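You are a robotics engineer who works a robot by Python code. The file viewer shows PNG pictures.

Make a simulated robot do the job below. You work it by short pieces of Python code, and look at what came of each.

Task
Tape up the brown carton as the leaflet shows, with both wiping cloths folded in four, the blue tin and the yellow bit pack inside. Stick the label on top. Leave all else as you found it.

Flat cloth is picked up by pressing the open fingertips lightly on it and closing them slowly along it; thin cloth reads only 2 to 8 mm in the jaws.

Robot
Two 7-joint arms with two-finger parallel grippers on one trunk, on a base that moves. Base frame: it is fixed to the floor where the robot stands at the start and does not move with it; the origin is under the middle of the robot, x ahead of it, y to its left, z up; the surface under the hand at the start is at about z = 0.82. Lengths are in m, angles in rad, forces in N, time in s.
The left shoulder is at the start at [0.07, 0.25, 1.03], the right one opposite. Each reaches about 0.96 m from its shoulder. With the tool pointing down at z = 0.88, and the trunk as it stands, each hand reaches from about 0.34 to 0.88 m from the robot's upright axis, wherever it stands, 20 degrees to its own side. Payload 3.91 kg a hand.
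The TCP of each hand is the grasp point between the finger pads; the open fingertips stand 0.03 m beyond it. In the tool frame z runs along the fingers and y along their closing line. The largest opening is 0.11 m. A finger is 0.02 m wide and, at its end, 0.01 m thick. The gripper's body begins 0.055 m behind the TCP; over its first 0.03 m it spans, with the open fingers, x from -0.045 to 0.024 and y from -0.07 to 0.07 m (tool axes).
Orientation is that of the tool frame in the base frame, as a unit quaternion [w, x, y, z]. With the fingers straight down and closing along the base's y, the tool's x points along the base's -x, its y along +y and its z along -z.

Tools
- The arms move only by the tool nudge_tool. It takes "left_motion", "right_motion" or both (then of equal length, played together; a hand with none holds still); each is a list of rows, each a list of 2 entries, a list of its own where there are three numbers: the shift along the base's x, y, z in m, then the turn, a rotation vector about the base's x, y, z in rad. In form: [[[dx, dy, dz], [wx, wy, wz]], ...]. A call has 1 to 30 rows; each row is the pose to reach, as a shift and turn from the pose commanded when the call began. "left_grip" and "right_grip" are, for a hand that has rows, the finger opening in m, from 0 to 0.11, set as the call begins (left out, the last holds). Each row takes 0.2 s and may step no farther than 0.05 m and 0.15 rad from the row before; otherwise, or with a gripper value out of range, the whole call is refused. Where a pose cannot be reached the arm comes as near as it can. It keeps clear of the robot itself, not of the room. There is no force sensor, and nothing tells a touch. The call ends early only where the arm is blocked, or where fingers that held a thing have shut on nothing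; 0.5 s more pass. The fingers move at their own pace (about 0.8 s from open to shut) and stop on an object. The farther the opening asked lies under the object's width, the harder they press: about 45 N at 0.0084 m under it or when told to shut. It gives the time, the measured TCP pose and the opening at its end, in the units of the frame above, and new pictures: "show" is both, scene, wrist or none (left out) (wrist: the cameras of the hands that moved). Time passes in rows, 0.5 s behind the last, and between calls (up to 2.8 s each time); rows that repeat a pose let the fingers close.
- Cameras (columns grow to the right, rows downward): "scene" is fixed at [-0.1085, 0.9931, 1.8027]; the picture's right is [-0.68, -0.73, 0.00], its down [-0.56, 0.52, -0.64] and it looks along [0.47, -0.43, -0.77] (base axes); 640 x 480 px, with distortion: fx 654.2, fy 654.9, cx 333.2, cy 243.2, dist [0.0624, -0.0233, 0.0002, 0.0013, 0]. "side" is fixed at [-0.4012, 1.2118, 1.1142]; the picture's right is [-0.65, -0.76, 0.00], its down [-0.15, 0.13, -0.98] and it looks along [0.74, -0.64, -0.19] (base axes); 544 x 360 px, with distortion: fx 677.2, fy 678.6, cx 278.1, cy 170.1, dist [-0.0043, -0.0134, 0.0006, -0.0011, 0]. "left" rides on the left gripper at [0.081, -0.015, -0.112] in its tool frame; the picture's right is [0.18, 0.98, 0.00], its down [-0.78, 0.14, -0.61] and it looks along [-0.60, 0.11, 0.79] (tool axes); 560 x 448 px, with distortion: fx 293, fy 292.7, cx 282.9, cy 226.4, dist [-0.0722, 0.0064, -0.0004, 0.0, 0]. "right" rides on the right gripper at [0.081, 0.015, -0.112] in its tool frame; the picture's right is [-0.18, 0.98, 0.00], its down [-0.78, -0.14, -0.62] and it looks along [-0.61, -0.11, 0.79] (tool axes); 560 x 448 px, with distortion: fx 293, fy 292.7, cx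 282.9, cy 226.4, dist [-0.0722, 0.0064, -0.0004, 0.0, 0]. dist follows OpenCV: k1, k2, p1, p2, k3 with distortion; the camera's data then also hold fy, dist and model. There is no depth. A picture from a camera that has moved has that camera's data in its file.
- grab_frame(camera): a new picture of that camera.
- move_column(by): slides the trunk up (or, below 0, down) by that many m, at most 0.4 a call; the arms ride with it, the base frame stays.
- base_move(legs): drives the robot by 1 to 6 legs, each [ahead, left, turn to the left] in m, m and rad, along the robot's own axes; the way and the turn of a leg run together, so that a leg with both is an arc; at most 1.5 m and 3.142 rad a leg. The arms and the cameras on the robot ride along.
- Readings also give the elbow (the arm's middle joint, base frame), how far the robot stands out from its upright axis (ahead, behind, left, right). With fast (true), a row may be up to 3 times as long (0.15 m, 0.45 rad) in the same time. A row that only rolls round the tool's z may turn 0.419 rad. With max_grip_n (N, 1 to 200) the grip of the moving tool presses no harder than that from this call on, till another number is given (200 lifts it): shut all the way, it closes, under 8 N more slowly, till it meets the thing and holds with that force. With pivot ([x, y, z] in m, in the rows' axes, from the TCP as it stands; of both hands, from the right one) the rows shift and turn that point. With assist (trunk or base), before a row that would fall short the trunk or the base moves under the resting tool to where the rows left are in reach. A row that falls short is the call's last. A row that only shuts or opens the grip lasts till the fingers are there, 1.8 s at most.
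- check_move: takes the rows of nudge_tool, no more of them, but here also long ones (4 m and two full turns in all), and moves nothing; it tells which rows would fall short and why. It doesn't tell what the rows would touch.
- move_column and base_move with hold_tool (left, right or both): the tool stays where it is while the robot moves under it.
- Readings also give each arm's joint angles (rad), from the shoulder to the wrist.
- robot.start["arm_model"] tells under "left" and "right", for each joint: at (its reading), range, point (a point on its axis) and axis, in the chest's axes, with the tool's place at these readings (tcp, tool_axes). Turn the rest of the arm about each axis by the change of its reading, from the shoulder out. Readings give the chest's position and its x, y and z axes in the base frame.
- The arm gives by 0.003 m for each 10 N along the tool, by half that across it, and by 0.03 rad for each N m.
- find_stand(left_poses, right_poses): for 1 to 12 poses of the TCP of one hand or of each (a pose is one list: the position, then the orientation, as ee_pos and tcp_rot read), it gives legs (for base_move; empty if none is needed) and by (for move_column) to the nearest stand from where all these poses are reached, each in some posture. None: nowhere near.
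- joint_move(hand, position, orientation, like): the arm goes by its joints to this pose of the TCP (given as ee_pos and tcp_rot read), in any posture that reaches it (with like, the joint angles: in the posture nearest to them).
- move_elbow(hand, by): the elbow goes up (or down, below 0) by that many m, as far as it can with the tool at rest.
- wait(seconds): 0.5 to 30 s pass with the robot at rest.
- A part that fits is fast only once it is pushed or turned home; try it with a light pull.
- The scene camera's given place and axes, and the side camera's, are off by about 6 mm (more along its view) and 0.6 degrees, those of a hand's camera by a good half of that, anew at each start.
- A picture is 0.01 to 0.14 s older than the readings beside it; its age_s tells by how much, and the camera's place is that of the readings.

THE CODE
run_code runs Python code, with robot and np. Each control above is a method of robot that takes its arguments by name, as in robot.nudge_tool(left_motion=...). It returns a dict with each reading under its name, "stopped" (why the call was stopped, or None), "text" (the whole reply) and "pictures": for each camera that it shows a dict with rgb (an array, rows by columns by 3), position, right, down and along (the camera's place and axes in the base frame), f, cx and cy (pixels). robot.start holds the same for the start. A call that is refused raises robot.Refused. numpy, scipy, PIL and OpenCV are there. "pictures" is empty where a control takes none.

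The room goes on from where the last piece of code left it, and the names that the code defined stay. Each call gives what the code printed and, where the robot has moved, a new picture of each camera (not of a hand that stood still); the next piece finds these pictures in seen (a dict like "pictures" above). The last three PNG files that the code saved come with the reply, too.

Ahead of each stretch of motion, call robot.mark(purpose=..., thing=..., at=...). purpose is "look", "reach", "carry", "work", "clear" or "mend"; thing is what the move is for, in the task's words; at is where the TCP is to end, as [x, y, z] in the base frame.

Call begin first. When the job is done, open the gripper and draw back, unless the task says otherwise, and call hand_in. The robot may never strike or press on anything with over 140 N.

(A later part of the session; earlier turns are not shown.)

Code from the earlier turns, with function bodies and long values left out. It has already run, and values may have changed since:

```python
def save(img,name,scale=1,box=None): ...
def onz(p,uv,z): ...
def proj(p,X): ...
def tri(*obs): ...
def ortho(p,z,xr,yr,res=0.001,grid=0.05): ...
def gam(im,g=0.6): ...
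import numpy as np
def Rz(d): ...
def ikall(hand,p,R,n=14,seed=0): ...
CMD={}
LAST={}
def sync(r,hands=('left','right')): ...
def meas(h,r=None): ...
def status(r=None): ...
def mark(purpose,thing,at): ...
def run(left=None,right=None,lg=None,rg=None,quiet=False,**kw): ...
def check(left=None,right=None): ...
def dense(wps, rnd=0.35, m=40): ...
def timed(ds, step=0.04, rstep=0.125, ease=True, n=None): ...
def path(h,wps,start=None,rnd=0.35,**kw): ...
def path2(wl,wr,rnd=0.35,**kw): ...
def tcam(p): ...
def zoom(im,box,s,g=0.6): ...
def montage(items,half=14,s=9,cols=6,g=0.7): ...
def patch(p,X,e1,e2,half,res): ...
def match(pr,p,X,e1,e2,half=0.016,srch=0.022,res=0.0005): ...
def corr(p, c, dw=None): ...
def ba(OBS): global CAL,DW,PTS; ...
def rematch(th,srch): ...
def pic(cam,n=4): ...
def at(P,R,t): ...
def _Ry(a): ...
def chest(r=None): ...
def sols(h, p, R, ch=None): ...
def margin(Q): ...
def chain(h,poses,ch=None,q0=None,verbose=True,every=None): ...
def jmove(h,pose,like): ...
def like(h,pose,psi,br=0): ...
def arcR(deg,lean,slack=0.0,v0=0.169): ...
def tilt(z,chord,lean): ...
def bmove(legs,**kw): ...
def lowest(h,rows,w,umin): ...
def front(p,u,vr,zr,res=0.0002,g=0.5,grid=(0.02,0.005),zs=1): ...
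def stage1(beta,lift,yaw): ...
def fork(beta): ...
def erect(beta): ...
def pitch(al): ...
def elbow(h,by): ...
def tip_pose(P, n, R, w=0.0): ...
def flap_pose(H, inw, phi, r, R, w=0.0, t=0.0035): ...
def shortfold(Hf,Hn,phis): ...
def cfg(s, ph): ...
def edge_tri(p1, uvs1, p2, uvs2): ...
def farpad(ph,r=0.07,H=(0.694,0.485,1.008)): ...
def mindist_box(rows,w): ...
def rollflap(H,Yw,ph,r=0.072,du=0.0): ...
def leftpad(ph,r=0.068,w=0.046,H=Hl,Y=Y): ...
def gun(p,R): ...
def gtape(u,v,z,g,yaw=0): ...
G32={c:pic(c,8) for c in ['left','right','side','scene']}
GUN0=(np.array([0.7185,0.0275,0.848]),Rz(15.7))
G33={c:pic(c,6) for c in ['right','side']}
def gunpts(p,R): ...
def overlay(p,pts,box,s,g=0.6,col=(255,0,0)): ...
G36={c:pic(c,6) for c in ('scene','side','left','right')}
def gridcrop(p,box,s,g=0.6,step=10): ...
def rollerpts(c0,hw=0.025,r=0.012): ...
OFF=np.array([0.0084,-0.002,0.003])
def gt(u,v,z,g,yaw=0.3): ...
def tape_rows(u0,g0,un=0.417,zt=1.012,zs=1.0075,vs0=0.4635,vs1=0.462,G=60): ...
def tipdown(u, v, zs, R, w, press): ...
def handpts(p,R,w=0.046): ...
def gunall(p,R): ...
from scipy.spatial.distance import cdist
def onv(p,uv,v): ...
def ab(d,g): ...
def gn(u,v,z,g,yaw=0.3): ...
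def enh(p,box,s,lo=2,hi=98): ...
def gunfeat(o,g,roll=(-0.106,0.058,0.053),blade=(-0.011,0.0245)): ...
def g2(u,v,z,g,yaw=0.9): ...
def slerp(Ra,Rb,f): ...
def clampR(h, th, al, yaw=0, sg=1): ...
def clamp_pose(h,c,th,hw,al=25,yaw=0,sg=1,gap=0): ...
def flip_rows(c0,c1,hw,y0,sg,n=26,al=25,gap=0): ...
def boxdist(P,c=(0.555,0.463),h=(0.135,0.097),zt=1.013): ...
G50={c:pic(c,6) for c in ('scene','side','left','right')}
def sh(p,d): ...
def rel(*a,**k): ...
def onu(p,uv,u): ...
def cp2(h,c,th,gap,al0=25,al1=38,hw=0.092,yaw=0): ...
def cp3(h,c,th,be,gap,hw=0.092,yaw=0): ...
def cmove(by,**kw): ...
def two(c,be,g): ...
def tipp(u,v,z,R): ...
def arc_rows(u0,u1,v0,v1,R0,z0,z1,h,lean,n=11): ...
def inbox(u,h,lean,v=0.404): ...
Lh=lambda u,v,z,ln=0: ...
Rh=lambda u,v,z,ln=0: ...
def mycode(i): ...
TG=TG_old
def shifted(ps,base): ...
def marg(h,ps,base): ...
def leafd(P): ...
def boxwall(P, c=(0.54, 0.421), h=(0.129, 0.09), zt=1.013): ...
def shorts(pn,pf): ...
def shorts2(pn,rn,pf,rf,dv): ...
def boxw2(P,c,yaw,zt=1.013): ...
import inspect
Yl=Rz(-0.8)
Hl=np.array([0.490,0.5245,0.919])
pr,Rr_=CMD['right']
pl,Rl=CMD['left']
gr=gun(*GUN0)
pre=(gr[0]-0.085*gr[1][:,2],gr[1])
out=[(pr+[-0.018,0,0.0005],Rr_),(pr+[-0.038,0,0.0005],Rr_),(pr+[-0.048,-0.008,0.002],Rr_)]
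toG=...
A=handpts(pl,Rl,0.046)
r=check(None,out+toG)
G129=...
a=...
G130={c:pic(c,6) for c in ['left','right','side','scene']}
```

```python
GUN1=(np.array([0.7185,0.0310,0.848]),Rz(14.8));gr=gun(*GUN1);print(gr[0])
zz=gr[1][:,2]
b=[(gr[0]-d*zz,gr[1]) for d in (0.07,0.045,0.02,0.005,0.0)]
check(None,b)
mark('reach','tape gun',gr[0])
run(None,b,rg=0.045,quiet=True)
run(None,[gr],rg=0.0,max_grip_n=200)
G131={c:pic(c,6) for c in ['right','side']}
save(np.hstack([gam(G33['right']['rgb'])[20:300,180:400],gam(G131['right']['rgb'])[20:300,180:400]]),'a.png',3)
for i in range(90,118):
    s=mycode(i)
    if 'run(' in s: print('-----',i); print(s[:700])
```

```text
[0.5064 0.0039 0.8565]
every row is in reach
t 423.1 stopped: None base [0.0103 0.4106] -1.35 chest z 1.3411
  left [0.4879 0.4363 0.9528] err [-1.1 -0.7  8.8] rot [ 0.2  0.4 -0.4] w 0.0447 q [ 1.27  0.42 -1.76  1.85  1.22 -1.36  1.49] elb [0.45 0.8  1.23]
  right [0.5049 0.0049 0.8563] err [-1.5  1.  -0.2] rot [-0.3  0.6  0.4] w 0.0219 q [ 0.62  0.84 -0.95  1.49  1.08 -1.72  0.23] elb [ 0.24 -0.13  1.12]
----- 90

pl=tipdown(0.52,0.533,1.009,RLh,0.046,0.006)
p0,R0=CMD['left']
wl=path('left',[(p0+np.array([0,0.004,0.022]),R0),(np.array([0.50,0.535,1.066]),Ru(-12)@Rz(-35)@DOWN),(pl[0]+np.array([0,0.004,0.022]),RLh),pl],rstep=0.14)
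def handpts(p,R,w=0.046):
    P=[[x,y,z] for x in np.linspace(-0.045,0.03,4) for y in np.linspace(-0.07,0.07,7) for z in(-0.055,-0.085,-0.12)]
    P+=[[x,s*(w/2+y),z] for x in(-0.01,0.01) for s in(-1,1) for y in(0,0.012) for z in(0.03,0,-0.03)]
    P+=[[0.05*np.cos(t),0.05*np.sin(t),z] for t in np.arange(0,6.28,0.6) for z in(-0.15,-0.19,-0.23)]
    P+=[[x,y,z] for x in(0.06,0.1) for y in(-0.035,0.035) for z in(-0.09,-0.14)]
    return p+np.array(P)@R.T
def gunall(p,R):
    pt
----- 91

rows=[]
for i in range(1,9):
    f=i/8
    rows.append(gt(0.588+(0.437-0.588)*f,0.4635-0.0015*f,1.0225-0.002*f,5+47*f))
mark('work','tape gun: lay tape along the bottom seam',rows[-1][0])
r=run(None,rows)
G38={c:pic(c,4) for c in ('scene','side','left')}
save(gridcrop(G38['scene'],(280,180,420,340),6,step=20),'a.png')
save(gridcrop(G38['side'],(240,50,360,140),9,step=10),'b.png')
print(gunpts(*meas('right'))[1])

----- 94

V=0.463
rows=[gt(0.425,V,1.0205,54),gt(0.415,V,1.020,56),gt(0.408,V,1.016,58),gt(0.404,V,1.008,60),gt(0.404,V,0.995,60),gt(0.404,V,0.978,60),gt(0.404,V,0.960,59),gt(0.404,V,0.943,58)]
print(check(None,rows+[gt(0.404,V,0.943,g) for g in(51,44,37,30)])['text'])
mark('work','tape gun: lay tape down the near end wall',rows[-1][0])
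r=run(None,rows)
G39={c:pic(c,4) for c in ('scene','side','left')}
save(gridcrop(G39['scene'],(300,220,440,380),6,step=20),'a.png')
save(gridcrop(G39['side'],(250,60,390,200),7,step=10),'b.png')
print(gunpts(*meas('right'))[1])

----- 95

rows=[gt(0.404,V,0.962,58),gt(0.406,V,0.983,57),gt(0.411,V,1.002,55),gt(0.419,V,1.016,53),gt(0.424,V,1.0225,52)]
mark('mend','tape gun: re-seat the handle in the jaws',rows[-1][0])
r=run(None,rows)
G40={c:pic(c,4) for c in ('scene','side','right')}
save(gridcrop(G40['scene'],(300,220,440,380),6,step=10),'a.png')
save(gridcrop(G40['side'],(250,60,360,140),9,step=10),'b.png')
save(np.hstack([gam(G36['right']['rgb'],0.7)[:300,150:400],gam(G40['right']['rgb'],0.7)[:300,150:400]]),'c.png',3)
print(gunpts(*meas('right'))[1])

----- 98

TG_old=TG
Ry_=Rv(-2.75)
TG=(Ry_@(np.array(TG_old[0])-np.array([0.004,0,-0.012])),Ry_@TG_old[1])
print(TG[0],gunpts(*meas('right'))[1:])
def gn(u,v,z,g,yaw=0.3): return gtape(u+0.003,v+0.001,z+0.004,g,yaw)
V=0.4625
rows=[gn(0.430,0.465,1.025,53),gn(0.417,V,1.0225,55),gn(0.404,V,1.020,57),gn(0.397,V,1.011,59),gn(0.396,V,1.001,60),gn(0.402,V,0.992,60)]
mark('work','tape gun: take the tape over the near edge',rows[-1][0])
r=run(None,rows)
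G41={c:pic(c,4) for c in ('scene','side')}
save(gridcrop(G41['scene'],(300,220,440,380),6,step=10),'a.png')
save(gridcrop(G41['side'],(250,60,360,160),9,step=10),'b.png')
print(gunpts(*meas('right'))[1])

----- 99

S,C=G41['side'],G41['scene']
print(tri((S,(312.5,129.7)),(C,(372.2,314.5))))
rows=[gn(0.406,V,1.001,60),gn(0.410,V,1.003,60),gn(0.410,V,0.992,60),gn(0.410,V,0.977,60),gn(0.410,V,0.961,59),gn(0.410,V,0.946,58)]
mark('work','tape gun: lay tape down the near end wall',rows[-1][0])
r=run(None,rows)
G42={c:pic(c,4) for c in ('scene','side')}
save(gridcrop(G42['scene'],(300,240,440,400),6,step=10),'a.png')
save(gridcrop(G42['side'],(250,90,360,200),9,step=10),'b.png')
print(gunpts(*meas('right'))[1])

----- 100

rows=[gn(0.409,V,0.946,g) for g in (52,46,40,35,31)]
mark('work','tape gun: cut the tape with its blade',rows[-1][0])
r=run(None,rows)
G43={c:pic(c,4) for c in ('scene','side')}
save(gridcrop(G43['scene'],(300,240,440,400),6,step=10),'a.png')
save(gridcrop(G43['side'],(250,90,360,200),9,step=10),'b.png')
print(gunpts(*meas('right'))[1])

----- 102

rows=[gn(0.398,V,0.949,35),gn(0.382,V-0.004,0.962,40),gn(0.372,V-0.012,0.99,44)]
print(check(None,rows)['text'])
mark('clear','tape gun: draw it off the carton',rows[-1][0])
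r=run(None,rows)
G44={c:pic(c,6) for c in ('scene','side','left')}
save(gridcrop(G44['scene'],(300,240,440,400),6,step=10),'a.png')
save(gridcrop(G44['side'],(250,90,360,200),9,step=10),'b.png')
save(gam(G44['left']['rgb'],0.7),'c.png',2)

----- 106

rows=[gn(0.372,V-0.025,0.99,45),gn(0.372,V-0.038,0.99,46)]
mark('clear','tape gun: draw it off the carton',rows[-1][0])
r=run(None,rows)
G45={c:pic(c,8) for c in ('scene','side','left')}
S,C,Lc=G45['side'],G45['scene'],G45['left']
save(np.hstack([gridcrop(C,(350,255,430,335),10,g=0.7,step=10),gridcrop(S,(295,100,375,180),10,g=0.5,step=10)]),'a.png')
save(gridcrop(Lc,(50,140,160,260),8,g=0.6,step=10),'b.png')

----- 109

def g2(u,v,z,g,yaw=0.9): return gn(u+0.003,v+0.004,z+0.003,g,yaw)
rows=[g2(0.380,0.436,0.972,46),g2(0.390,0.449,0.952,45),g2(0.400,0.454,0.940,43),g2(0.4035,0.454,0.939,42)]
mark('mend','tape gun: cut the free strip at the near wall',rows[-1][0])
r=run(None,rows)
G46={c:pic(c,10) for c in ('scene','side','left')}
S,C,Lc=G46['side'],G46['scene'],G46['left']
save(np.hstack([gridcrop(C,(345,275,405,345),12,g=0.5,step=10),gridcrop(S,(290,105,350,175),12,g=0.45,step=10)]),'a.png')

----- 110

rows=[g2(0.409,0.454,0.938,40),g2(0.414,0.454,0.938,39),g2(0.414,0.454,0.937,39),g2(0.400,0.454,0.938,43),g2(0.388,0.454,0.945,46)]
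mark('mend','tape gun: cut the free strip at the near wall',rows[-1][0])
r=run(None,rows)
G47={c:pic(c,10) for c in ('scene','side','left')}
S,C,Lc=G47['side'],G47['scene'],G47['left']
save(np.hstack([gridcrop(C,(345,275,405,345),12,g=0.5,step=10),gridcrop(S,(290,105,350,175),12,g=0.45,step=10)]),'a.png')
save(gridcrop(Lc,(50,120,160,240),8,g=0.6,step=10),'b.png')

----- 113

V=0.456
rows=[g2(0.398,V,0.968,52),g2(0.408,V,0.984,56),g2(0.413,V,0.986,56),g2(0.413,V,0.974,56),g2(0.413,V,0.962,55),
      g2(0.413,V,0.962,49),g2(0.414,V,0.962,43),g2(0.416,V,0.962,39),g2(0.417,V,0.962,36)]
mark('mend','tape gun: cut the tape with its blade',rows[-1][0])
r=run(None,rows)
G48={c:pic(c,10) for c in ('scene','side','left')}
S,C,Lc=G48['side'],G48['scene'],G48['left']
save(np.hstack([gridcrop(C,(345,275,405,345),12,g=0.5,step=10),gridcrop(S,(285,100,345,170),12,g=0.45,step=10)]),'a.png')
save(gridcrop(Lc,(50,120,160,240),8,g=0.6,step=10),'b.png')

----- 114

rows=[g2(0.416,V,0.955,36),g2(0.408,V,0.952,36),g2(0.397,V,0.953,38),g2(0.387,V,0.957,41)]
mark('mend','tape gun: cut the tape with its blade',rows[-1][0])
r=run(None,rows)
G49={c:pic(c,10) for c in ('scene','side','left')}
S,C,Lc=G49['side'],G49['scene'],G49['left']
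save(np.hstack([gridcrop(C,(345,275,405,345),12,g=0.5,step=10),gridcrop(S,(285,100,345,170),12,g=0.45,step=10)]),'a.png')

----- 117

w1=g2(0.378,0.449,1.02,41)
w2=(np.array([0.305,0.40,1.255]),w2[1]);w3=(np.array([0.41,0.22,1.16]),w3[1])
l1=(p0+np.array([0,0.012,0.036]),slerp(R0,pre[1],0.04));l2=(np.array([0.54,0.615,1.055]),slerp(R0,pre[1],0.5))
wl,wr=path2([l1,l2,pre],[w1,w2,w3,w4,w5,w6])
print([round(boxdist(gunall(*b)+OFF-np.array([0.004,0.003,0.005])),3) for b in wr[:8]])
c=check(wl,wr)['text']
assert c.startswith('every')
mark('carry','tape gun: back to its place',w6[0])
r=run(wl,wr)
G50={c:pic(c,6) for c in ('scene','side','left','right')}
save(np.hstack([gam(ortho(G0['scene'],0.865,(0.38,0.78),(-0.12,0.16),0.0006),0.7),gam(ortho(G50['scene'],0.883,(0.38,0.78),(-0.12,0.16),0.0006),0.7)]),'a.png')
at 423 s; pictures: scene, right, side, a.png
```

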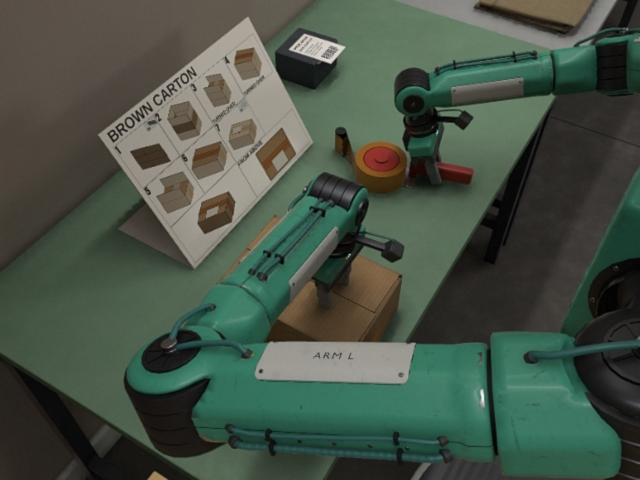

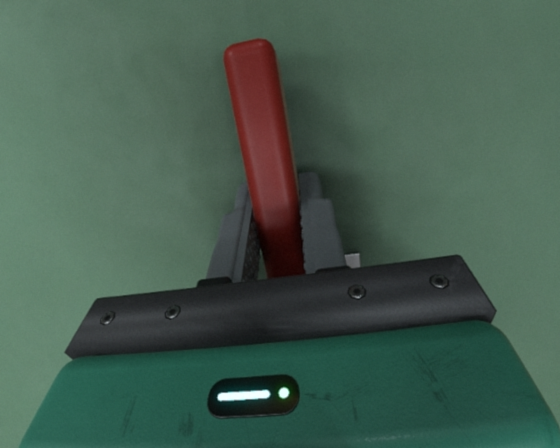

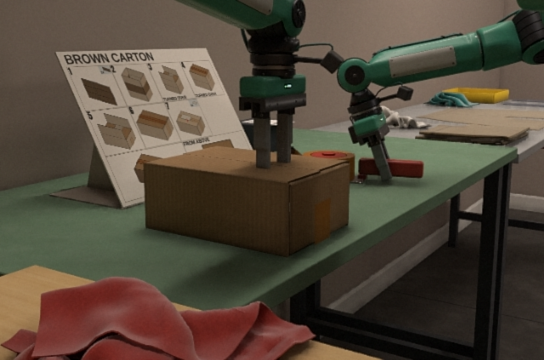

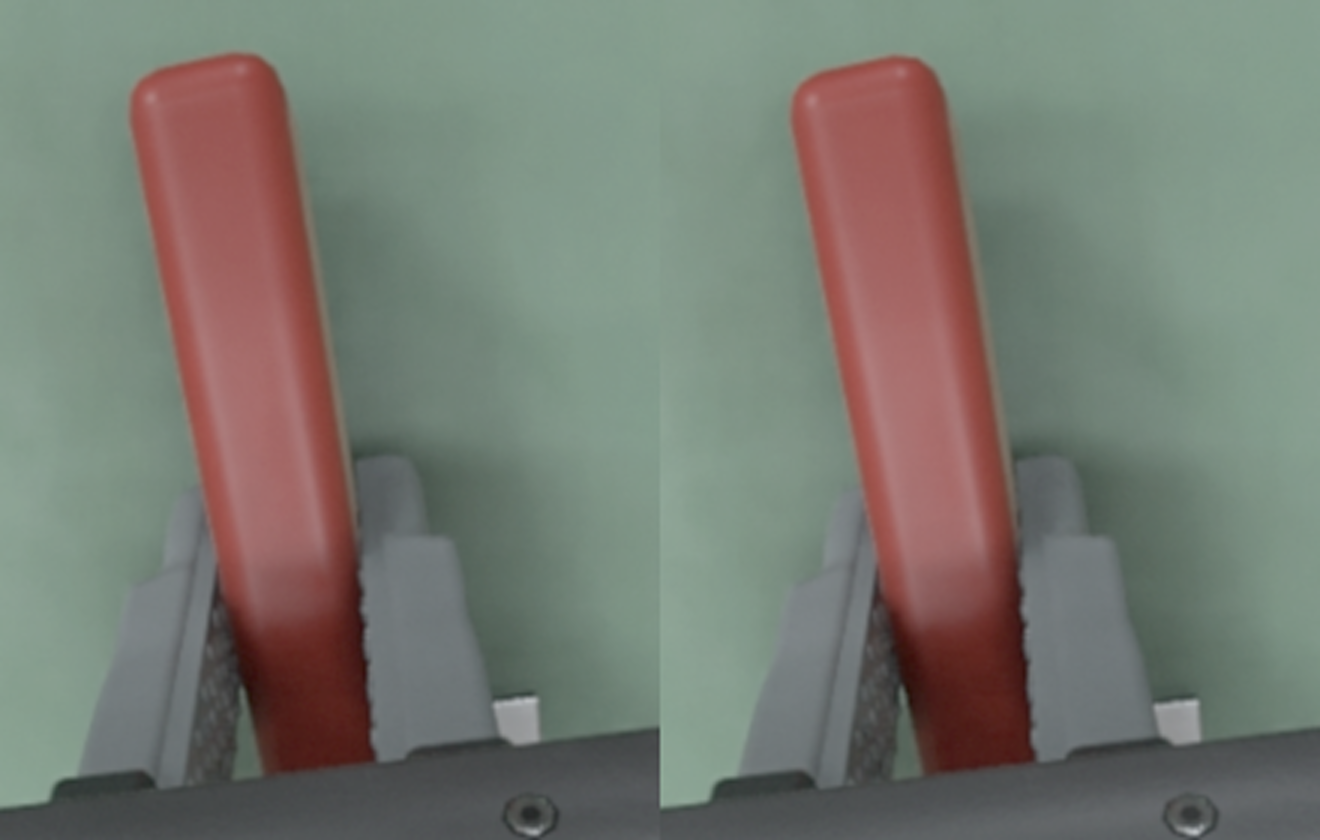

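```python
G132={c:pic(c,10) for c in ['scene','side']}
save(gridcrop(G132['scene'],(210,200,420,360),6,g=0.55),'a.png')
save(gridcrop(G132['side'],(130,135,360,265),6,g=0.55),'b.png')
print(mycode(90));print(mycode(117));
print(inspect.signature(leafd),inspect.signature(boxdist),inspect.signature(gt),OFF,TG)
```

```text
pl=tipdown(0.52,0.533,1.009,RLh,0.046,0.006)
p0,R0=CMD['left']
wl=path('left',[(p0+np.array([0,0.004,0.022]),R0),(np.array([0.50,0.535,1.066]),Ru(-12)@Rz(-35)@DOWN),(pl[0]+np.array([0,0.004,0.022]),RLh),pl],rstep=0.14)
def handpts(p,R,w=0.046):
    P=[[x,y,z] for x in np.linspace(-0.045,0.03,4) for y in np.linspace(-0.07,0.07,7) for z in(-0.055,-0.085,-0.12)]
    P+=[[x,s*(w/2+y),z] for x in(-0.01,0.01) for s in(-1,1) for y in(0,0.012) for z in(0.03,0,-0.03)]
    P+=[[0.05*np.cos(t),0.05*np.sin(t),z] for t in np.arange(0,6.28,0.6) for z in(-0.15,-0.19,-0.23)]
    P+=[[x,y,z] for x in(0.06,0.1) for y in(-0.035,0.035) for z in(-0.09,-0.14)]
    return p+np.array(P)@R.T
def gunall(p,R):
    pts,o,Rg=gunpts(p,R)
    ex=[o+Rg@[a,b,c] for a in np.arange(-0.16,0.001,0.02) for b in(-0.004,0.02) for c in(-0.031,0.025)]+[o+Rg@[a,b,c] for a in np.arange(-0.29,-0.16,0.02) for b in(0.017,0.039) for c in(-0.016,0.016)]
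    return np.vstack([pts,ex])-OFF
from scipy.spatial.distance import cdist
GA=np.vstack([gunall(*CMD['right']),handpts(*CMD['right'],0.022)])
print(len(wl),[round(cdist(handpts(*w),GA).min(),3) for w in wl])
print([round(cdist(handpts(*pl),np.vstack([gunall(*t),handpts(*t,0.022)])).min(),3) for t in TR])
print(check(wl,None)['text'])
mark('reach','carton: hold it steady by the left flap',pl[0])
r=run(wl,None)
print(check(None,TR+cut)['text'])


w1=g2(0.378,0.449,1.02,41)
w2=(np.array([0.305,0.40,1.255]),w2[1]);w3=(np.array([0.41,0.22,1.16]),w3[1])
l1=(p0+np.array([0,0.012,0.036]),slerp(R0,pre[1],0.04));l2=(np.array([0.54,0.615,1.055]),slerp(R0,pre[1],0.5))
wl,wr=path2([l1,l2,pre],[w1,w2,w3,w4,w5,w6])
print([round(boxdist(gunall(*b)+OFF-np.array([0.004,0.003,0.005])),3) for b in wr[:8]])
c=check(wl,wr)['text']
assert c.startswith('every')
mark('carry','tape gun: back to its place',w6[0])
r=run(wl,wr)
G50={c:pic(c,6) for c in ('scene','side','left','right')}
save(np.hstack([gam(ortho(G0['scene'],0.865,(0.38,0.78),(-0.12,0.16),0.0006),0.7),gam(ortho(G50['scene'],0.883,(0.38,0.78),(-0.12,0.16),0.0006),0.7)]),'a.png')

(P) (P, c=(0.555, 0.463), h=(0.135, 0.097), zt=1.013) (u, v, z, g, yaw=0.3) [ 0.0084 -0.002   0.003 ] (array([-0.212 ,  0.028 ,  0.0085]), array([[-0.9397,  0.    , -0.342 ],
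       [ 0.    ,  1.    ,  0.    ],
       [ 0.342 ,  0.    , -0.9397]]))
at 423 s; pictures: a.png, b.png
```

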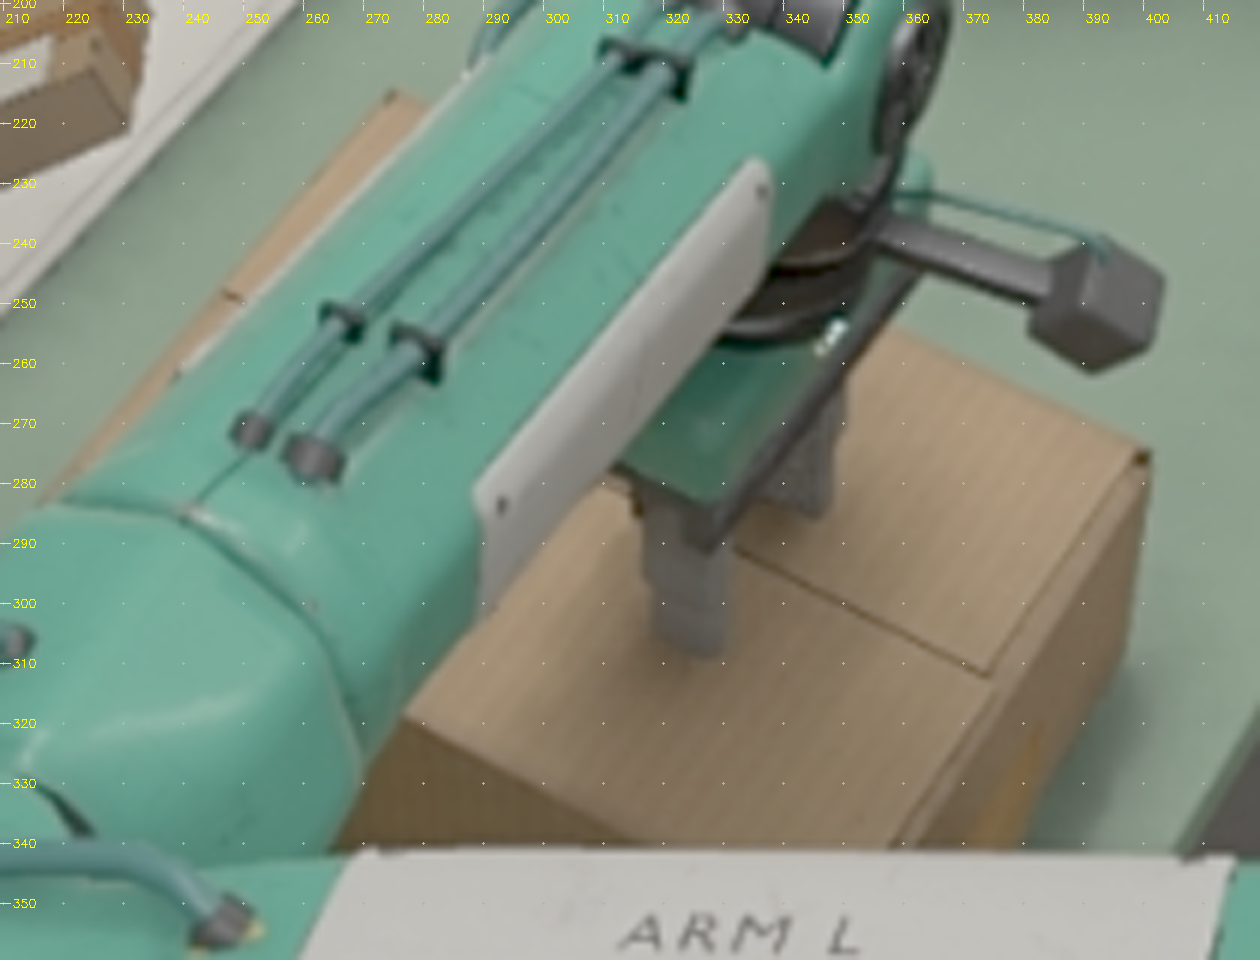

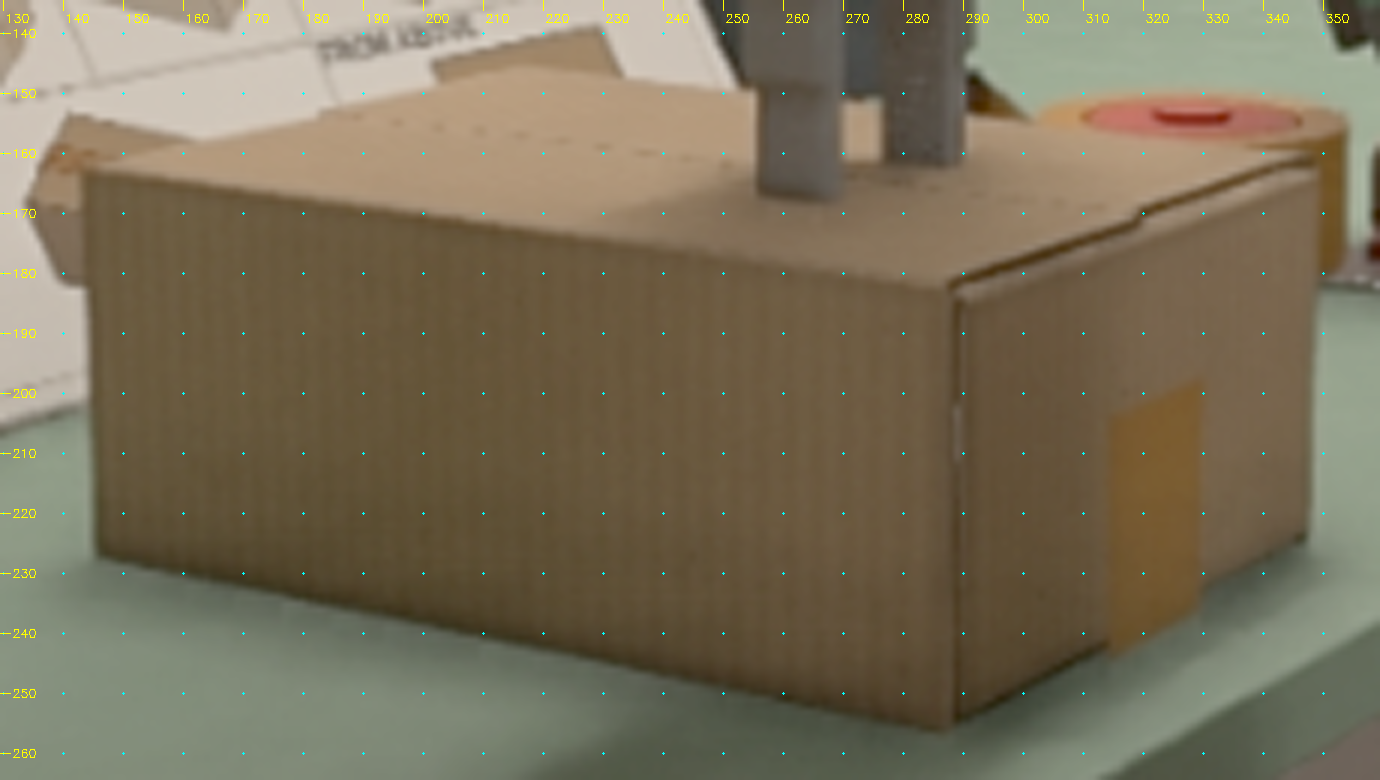

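```python
S,C=G132['side'],G132['scene']
print('far right',tri((S,(215,145.5)),(C,(274.5,214.3))))
print('seam far',tri((S,(183,153.5)),(C,(246.8,248))))
print('seam near',tri((S,(319.5,169.5)),(C,(374.5,312.3))))
print('near right',tri((S,(349,161)),(C,(401.3,274.8))))
print('far left',onz(S,(143.5,162.6),0.925),onz(S,(145.5,227.3),0.8205),'near left',onz(S,(289.5,255.5),0.8205),'nr',onz(S,(347.3,224),0.8205))
print('old:',tri((G36['side'],(122.2,105.2)),(G36['scene'],(191.0,262.3))),tri((G36['side'],(205.5,96.2)),(G36['scene'],(261.3,189.0))),tri((G36['side'],(341.2,107.3)),(G36['scene'],(398.3,252))),tri((G36['side'],(305.5,109.5)),(G36['scene'],(369,289.8))),onz(G36['scene'],(230.5,224.5),1.012))
for z in (0.924,0.926): print(z,[onz(C,uv,z).round(4) for uv in [(246.8,248),(332,291),(374.5,312.3)]])
```

```text
far right (array([0.6758, 0.3451, 0.9235]), [0.0002, 0.0002])
seam far (array([0.6722, 0.4352, 0.9229]), [0.0001, 0.0001])
seam near (array([0.417 , 0.4378, 0.9238]), [0.0009, 0.0009])
near right (array([0.4153, 0.3467, 0.922 ]), [0.0006, 0.0006])
far left [0.6624 0.537  0.925 ] [0.6731 0.5272 0.8205] near left [0.4128 0.5244 0.8205] nr [0.4172 0.3432 0.8205]
old: (array([0.6787, 0.5586, 1.012 ]), [0.0006, 0.0006]) (array([0.6761, 0.3712, 1.0112]), [0.0017, 0.0017]) (array([0.4173, 0.3708, 1.0068]), [0.0001, 0.0001]) (array([0.4219, 0.4634, 1.0119]), [0.0026, 0.0026]) [0.6732 0.4645 1.012 ]
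0.924 [array([0.6717, 0.436 , 0.924 ]), array([0.4978, 0.4379, 0.924 ]), array([0.4177, 0.4384, 0.924 ])]
0.926 [array([0.6706, 0.4372, 0.926 ]), array([0.497 , 0.4391, 0.926 ]), array([0.4171, 0.4396, 0.926 ])]
at 423 s; pictures: none, as the robot has not moved
```

```python
ZT=0.9237;YW=-0.5
def vs(u): return 0.4355+(0.672-u)*0.0098
def G_(u,dz,g,dv=0): return gt(u,vs(u)+dv,ZT+dz,g,YW)
H_=G_(0.703,0.036,0)
W_=[(gr[0]+[-0.005,0,0.07],gr[1]),((0.505,0.05,1.04),slerp(gr[1],H_[1],0.35)),((0.57,0.16,1.14),slerp(gr[1],H_[1],0.8)),((0.69,0.29,1.185),H_[1]),H_]
b=path('right',W_,rstep=0.135)
A=handpts(*CMD['left'],0.046)
def info(x):
    GA=np.vstack([gunall(*x),handpts(*x,0.022)])
    return x[0].round(3).tolist(),round(float(cdist(A,GA).min()),3),round(float(boxdist(gunall(*x),(0.545,0.436),(0.131,0.092),0.925)),3),round(float(np.min(leafd(GA))),3),round(float(GA[:,2].min()),3)
print(len(b))
for x in b: print(info(x))
R1=[G_(0.700,0.0,0),G_(0.698,-0.03,0),G_(0.694,-0.049,0),G_(0.688,-0.053,0),G_(0.6835,-0.053,0)]
R2=[G_(0.6835,-0.04,0),G_(0.6835,-0.024,0),G_(0.6835,-0.01,0),G_(0.6825,0,0),G_(0.6785,0.007,0),G_(0.6715,0.010,0),G_(0.66,0.010,1),G_(0.641,0.010,2),G_(0.62,0.010,3),G_(0.60,0.010,4),G_(0.586,0.010,5)]
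for x in R1+R2: print(info(x))
print(check(None,b)['text']);print(check(None,b[::3]+[H_]+R1+R2)['text'])
chain('right',b+R1+R2,q0=np.array(LAST['r']['right_joint angles']),every=4);
```

```text
25
([0.505, 0.004, 0.878], 0.277, 0.229, 0.071, 0.835)
([0.502, 0.005, 0.916], 0.263, 0.228, 0.088, 0.874)
([0.502, 0.01, 0.94], 0.261, 0.226, 0.097, 0.886)
([0.502, 0.017, 0.959], 0.262, 0.224, 0.103, 0.888)
([0.503, 0.025, 0.978], 0.26, 0.222, 0.11, 0.89)
([0.504, 0.032, 0.997], 0.253, 0.222, 0.118, 0.89)
([0.505, 0.041, 1.015], 0.248, 0.222, 0.127, 0.891)
([0.508, 0.05, 1.032], 0.243, 0.221, 0.133, 0.891)
([0.513, 0.061, 1.047], 0.238, 0.219, 0.139, 0.89)
([0.519, 0.074, 1.062], 0.233, 0.215, 0.144, 0.889)
([0.527, 0.088, 1.075], 0.226, 0.21, 0.149, 0.888)
([0.536, 0.102, 1.087], 0.218, 0.205, 0.156, 0.889)
([0.544, 0.116, 1.1], 0.21, 0.199, 0.164, 0.891)
([0.553, 0.13, 1.113], 0.202, 0.191, 0.172, 0.895)
([0.562, 0.145, 1.124], 0.193, 0.183, 0.182, 0.899)
([0.573, 0.159, 1.134], 0.182, 0.171, 0.187, 0.905)
([0.594, 0.186, 1.148], 0.159, 0.15, 0.178, 0.917)
([0.619, 0.213, 1.158], 0.137, 0.116, 0.165, 0.927)
([0.645, 0.241, 1.168], 0.122, 0.083, 0.151, 0.937)
([0.669, 0.269, 1.177], 0.117, 0.05, 0.138, 0.948)
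([0.691, 0.301, 1.182], 0.117, 0.03, 0.125, 0.955)
([0.707, 0.336, 1.181], 0.13, 0.029, 0.111, 0.954)
([0.72, 0.372, 1.179], 0.132, 0.028, 0.098, 0.952)
([0.733, 0.408, 1.176], 0.137, 0.03, 0.085, 0.949)
([0.739, 0.424, 1.175], 0.139, 0.032, 0.079, 0.948)
([0.736, 0.424, 1.139], 0.133, 0.012, 0.065, 0.912)
([0.734, 0.425, 1.109], 0.131, 0.01, 0.052, 0.882)
([0.73, 0.425, 1.09], 0.127, 0.006, 0.047, 0.863)
([0.724, 0.425, 1.086], 0.121, 0.0, 0.05, 0.859)
([0.72, 0.425, 1.086], 0.116, 0.0, 0.054, 0.859)
([0.72, 0.425, 1.099], 0.116, 0.0, 0.061, 0.872)
([0.72, 0.425, 1.115], 0.117, 0.0, 0.068, 0.888)
([0.72, 0.425, 1.129], 0.116, 0.0, 0.075, 0.902)
([0.719, 0.425, 1.139], 0.115, 0.0, 0.08, 0.912)
([0.715, 0.425, 1.146], 0.112, 0.0, 0.087, 0.919)
([0.708, 0.425, 1.149], 0.105, 0.0, 0.095, 0.922)
([0.693, 0.425, 1.149], 0.091, 0.0, 0.107, 0.922)
([0.67, 0.425, 1.15], 0.07, 0.0, 0.126, 0.922)
([0.645, 0.425, 1.15], 0.047, 0.0, 0.146, 0.922)
([0.621, 0.426, 1.15], 0.026, 0.0, 0.166, 0.922)
([0.604, 0.426, 1.15], 0.012, 0.0, 0.18, 0.922)
every row is in reach
every row is in reach
every row is in reach
every row is in reach
right branch None cost 3.5 min margin 0.24 at 12
    0 [0.5  0.   0.88] [ 0.65  0.87 -0.97  1.53  1.12 -1.73  0.25] psi 75 el [ 0.24 -0.14  1.13]
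    4 [0.5  0.02 0.98] [ 1.49  0.95 -2.    1.52  1.97 -1.49  0.37] psi 110 el [ 0.32 -0.16  1.31]
    8 [0.51 0.06 1.05] [ 1.51  0.93 -1.98  1.38  2.47 -1.64  0.48] psi 110 el [ 0.32 -0.16  1.32]
    12 [0.54 0.12 1.1 ] [ 0.97  0.89 -1.14  1.31  2.57 -1.76  1.  ] psi 80 el [ 0.3  -0.15  1.2 ]
    16 [0.59 0.19 1.15] [ 0.62  0.59 -0.46  1.35  2.46 -1.6   1.53] psi 45 el [ 0.28 -0.06  1.08]
    20 [0.69 0.3  1.18] [ 0.67  0.26 -0.34  1.23  2.29 -1.29  1.72] psi 25 el [0.33 0.06 1.05]
    24 [0.74 0.42 1.17] [ 0.84  0.07 -0.5   0.93  2.32 -1.21  1.56] psi 25 el [0.39 0.13 1.09]
    28 [0.72 0.42 1.09] [ 0.78  0.04 -0.52  0.79  2.35 -1.3   1.38] psi 25 el [0.37 0.14 1.07]
    32 [0.72 0.42 1.13] [ 0.77  0.07 -0.51  0.94  2.32 -1.23  1.49] psi 25 el [0.37 0.13 1.07]
    36 [0.69 0.42 1.15] [ 0.71  0.11 -0.51  1.13  2.29 -1.16  1.56] psi 25 el [0.35 0.12 1.05]
    40 [0.6  0.43 1.15] [ 0.51  0.19 -0.51  1.48  2.23 -1.06  1.6 ] psi 25 el [0.28 0.09 1.01]
at 423 s; pictures: scene, side
```

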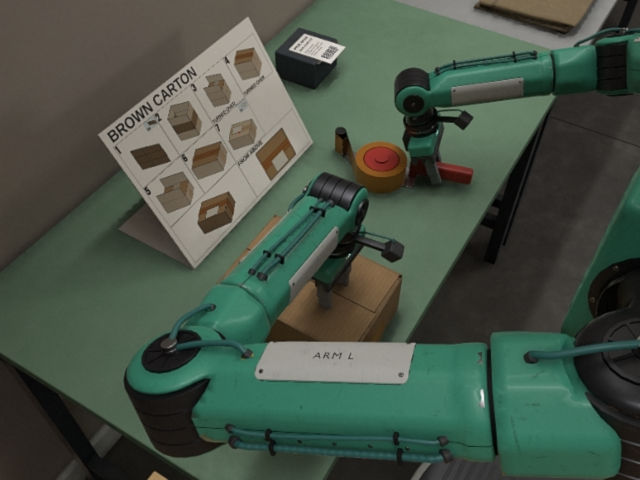

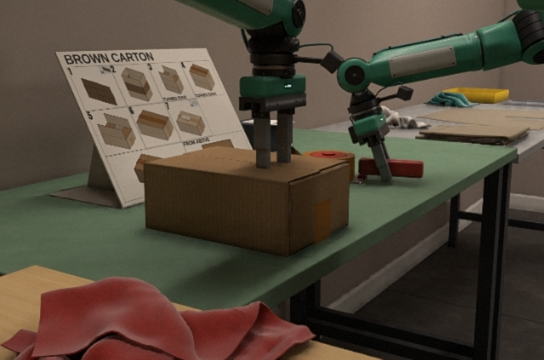

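```python
mark('carry','tape gun',H_[0])
run(None,b)
G133={c:pic(c,10) for c in ['right','side','scene']}
S,C=G133['side'],G133['scene']
o=gunpts(*meas('right'))[1]-OFF;print(o)
lf=o+np.array([0,0.025,0]);print(proj(S,lf[None]),proj(C,lf[None]))
c0=o
u0,v0=proj(S,lf[None])[0].astype(int);u1,v1=proj(C,lf[None])[0].astype(int)
save(np.hstack([gridcrop(S,(u0-30,v0-40,u0+40,v0+30),10),gridcrop(C,(u1-30,v1-40,u1+40,v1+30),10)]),'a.png')
save(np.hstack([overlay(S,rollerpts(c0),(u0-30,v0-40,u0+40,v0+30),10),overlay(C,rollerpts(c0),(u1-30,v1-40,u1+40,v1+30),10)]),'b.png')
save(np.hstack([gridcrop(G36['side'],(112,28,182,98),10),gridcrop(G36['scene'],(171,166,241,236),10)]),'c.png')
```

```text
t 429.3 stopped: None base [0.0103 0.4106] -1.35 chest z 1.3419
  left [0.4879 0.4364 0.9528] err [-1.1 -0.6  8.8] rot [ 0.2  0.4 -0.4] w 0.0447 q [ 1.27  0.42 -1.76  1.85  1.22 -1.36  1.49] elb [0.45 0.79 1.23]
  right [0.7384 0.424  1.1749] err [-0.9 -0.4  0.2] rot [ 0.  -0.5  0.5] w 0.0219 q [ 0.86  0.11 -0.6   0.96  2.42 -1.18  1.52] elb [0.39 0.12 1.09]
[0.7038 0.4345 0.9597]
[[157.437  131.4708]] [[221.1812 236.1396]]
at 429 s; pictures: scene, right, side, a.png, b.png, c.png
```

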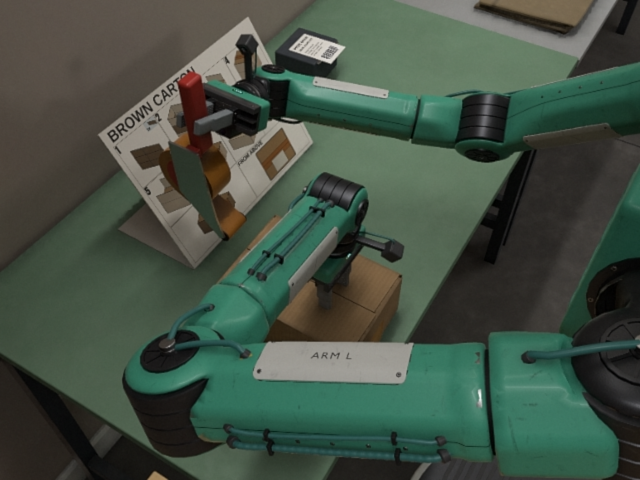

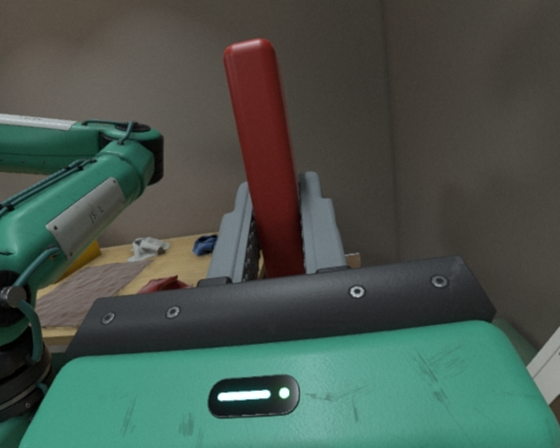

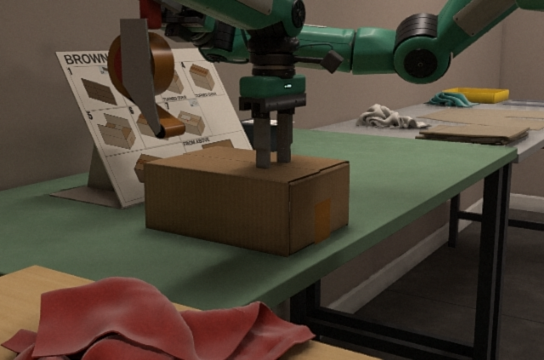

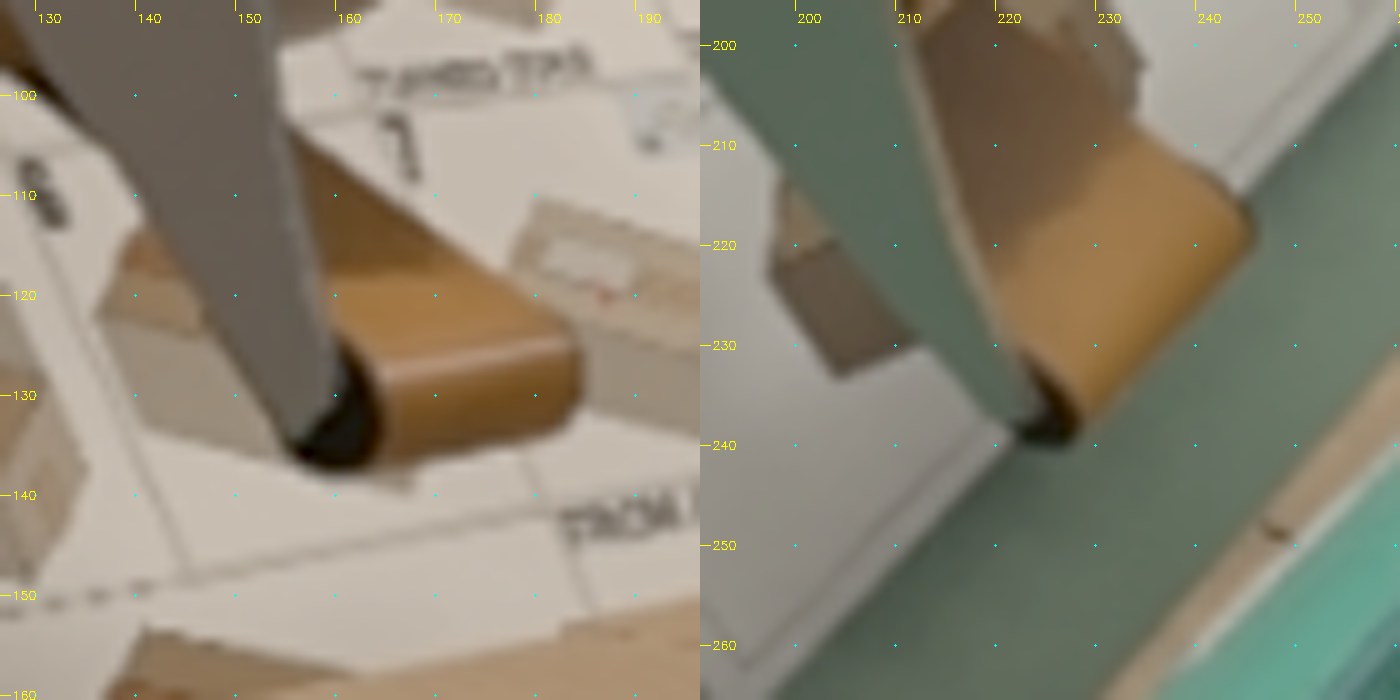

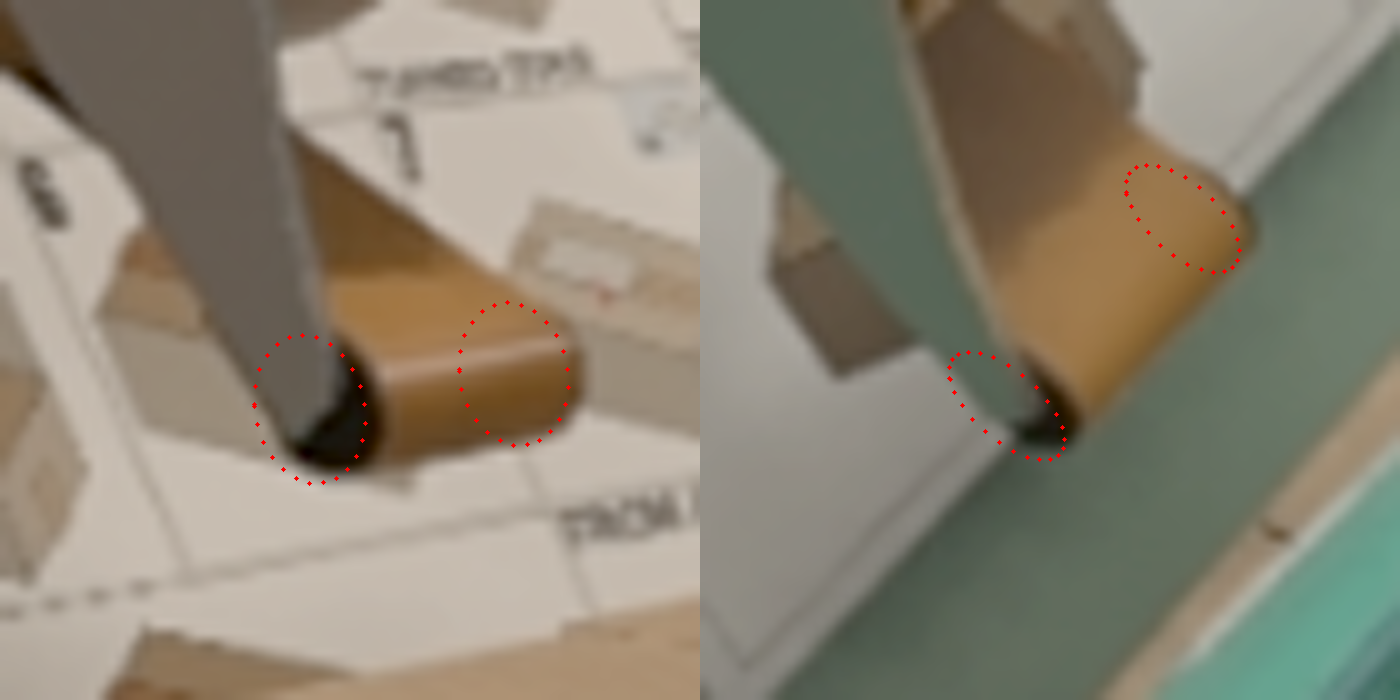

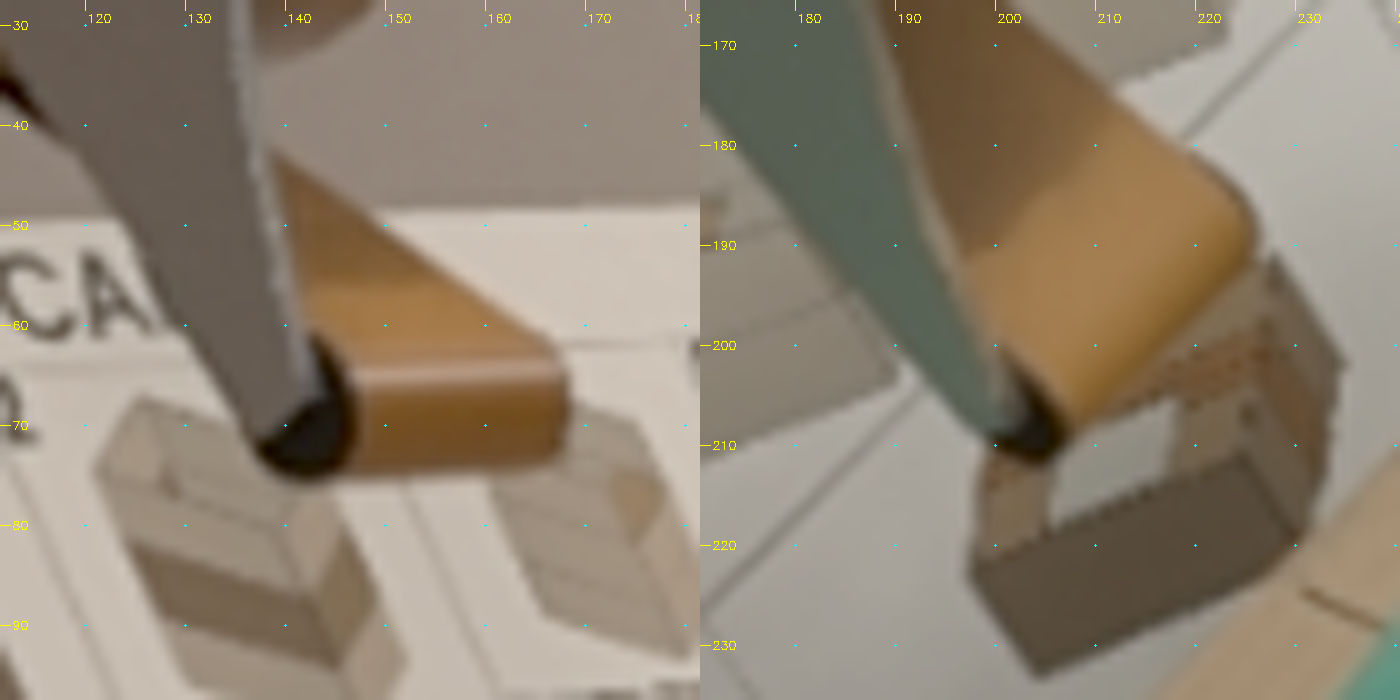

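```python
X=tri((S,(159.4,130.5)),(C,(222.9,235.0)));print(X,X[0]-lf)
c0=X[0]-np.array([0,0.025,0])
save(np.hstack([overlay(S,rollerpts(c0),(u0-30,v0-40,u0+40,v0+30),10),overlay(C,rollerpts(c0),(u1-30,v1-40,u1+40,v1+30),10)]),'b.png')
# the bottom tape, for its centring on the seam
save(np.hstack([ortho(G50['scene'],1.012,(0.38,0.72),(0.36,0.58),0.0004),front(G129['right'],0.414,(0.32,0.54),(0.70,1.04),res=0.0004,grid=(0.02,0.01))[:850]]),'a.png')
```

```text
(array([0.702 , 0.4568, 0.9611]), [0.0, 0.0]) [-0.0018 -0.0027  0.0014]
at 429 s; pictures: b.png, a.png
```

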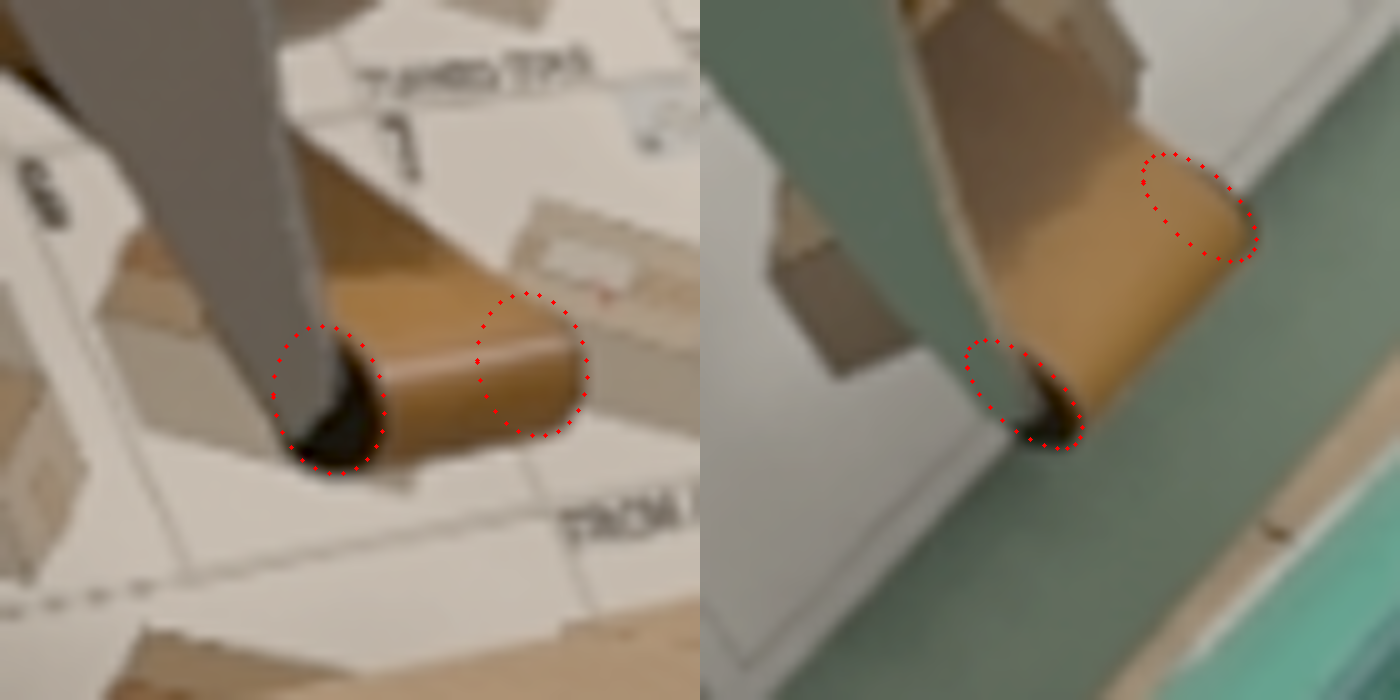

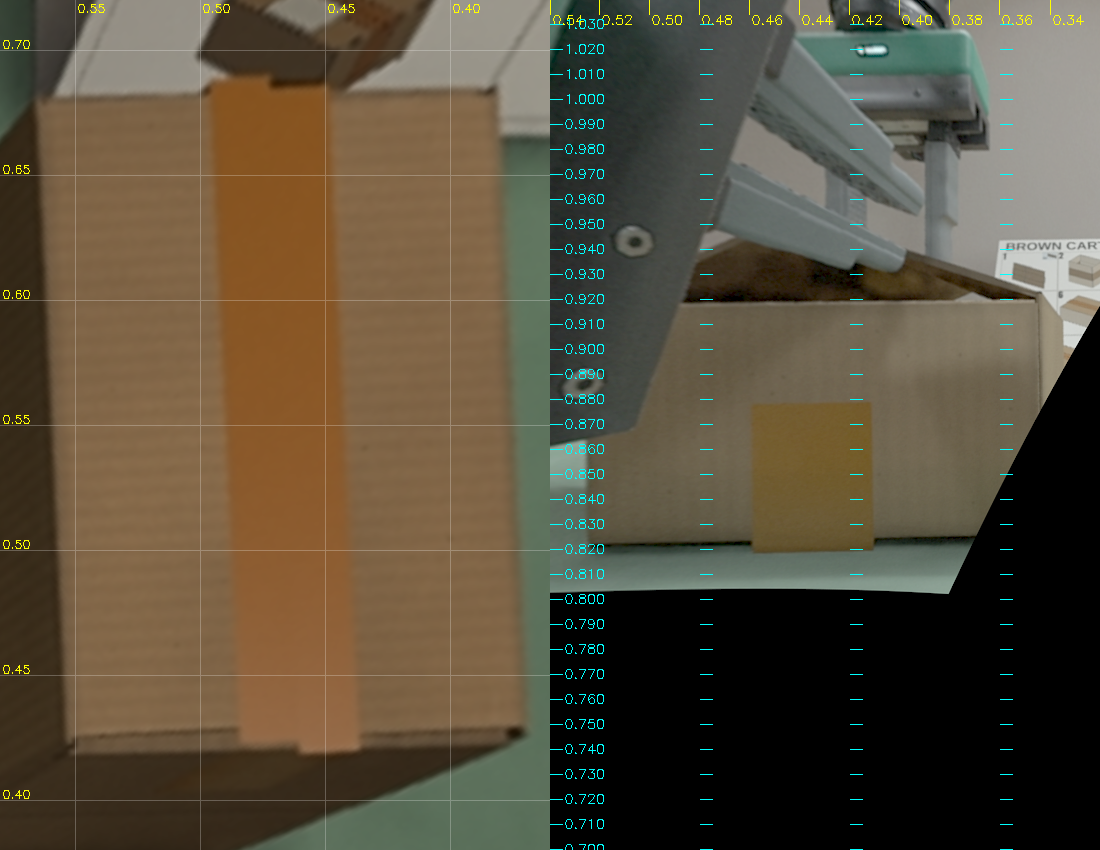

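```python
OFF=np.array([0.0084,-0.002,0.003])+np.array([0.0018,0.0027,-0.0014])
R1=[G_(0.701,0.005,0),G_(0.699,-0.028,0),G_(0.695,-0.047,0),G_(0.688,-0.052,0),G_(0.6835,-0.052,0)]
R2=[G_(0.6835,-0.04,0),G_(0.6835,-0.024,0),G_(0.6835,-0.01,0),G_(0.6825,0,0),G_(0.6785,0.007,0),G_(0.6715,0.010,0),G_(0.66,0.010,1),G_(0.641,0.010,2),G_(0.62,0.010,3),G_(0.60,0.010,4),G_(0.586,0.010,5)]
print(check(None,R1+R2)['text'])
mark('work','tape gun: stick tape end on the far end wall',R1[-1][0])
run(None,R1)
G134={c:pic(c,4) for c in ['side','scene']}
print(gunpts(*meas('right'))[1]-OFF)
save(gridcrop(G134['scene'],(180,170,320,310),7,step=10),'a.png')
save(gridcrop(G134['side'],(110,60,360,265),5,step=10),'b.png')
```

```text
every row is in reach
every row is in reach
t 430.8 stopped: None base [0.0103 0.4106] -1.35 chest z 1.3422
  left [0.4879 0.4364 0.9528] err [-1.1 -0.6  8.8] rot [ 0.1  0.5 -0.4] w 0.0447 q [ 1.27  0.42 -1.76  1.85  1.22 -1.36  1.49] elb [0.45 0.79 1.23]
  right [0.7207 0.4278 1.0845] err [-0.9  0.5 -0.8] rot [ 0.  -1.1  0.6] w 0.0219 q [ 0.78  0.07 -0.6   0.81  2.42 -1.29  1.34] elb [0.37 0.13 1.07]
[0.6866 0.4357 0.8704]
at 431 s; pictures: scene, right, side, a.png, b.png
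```

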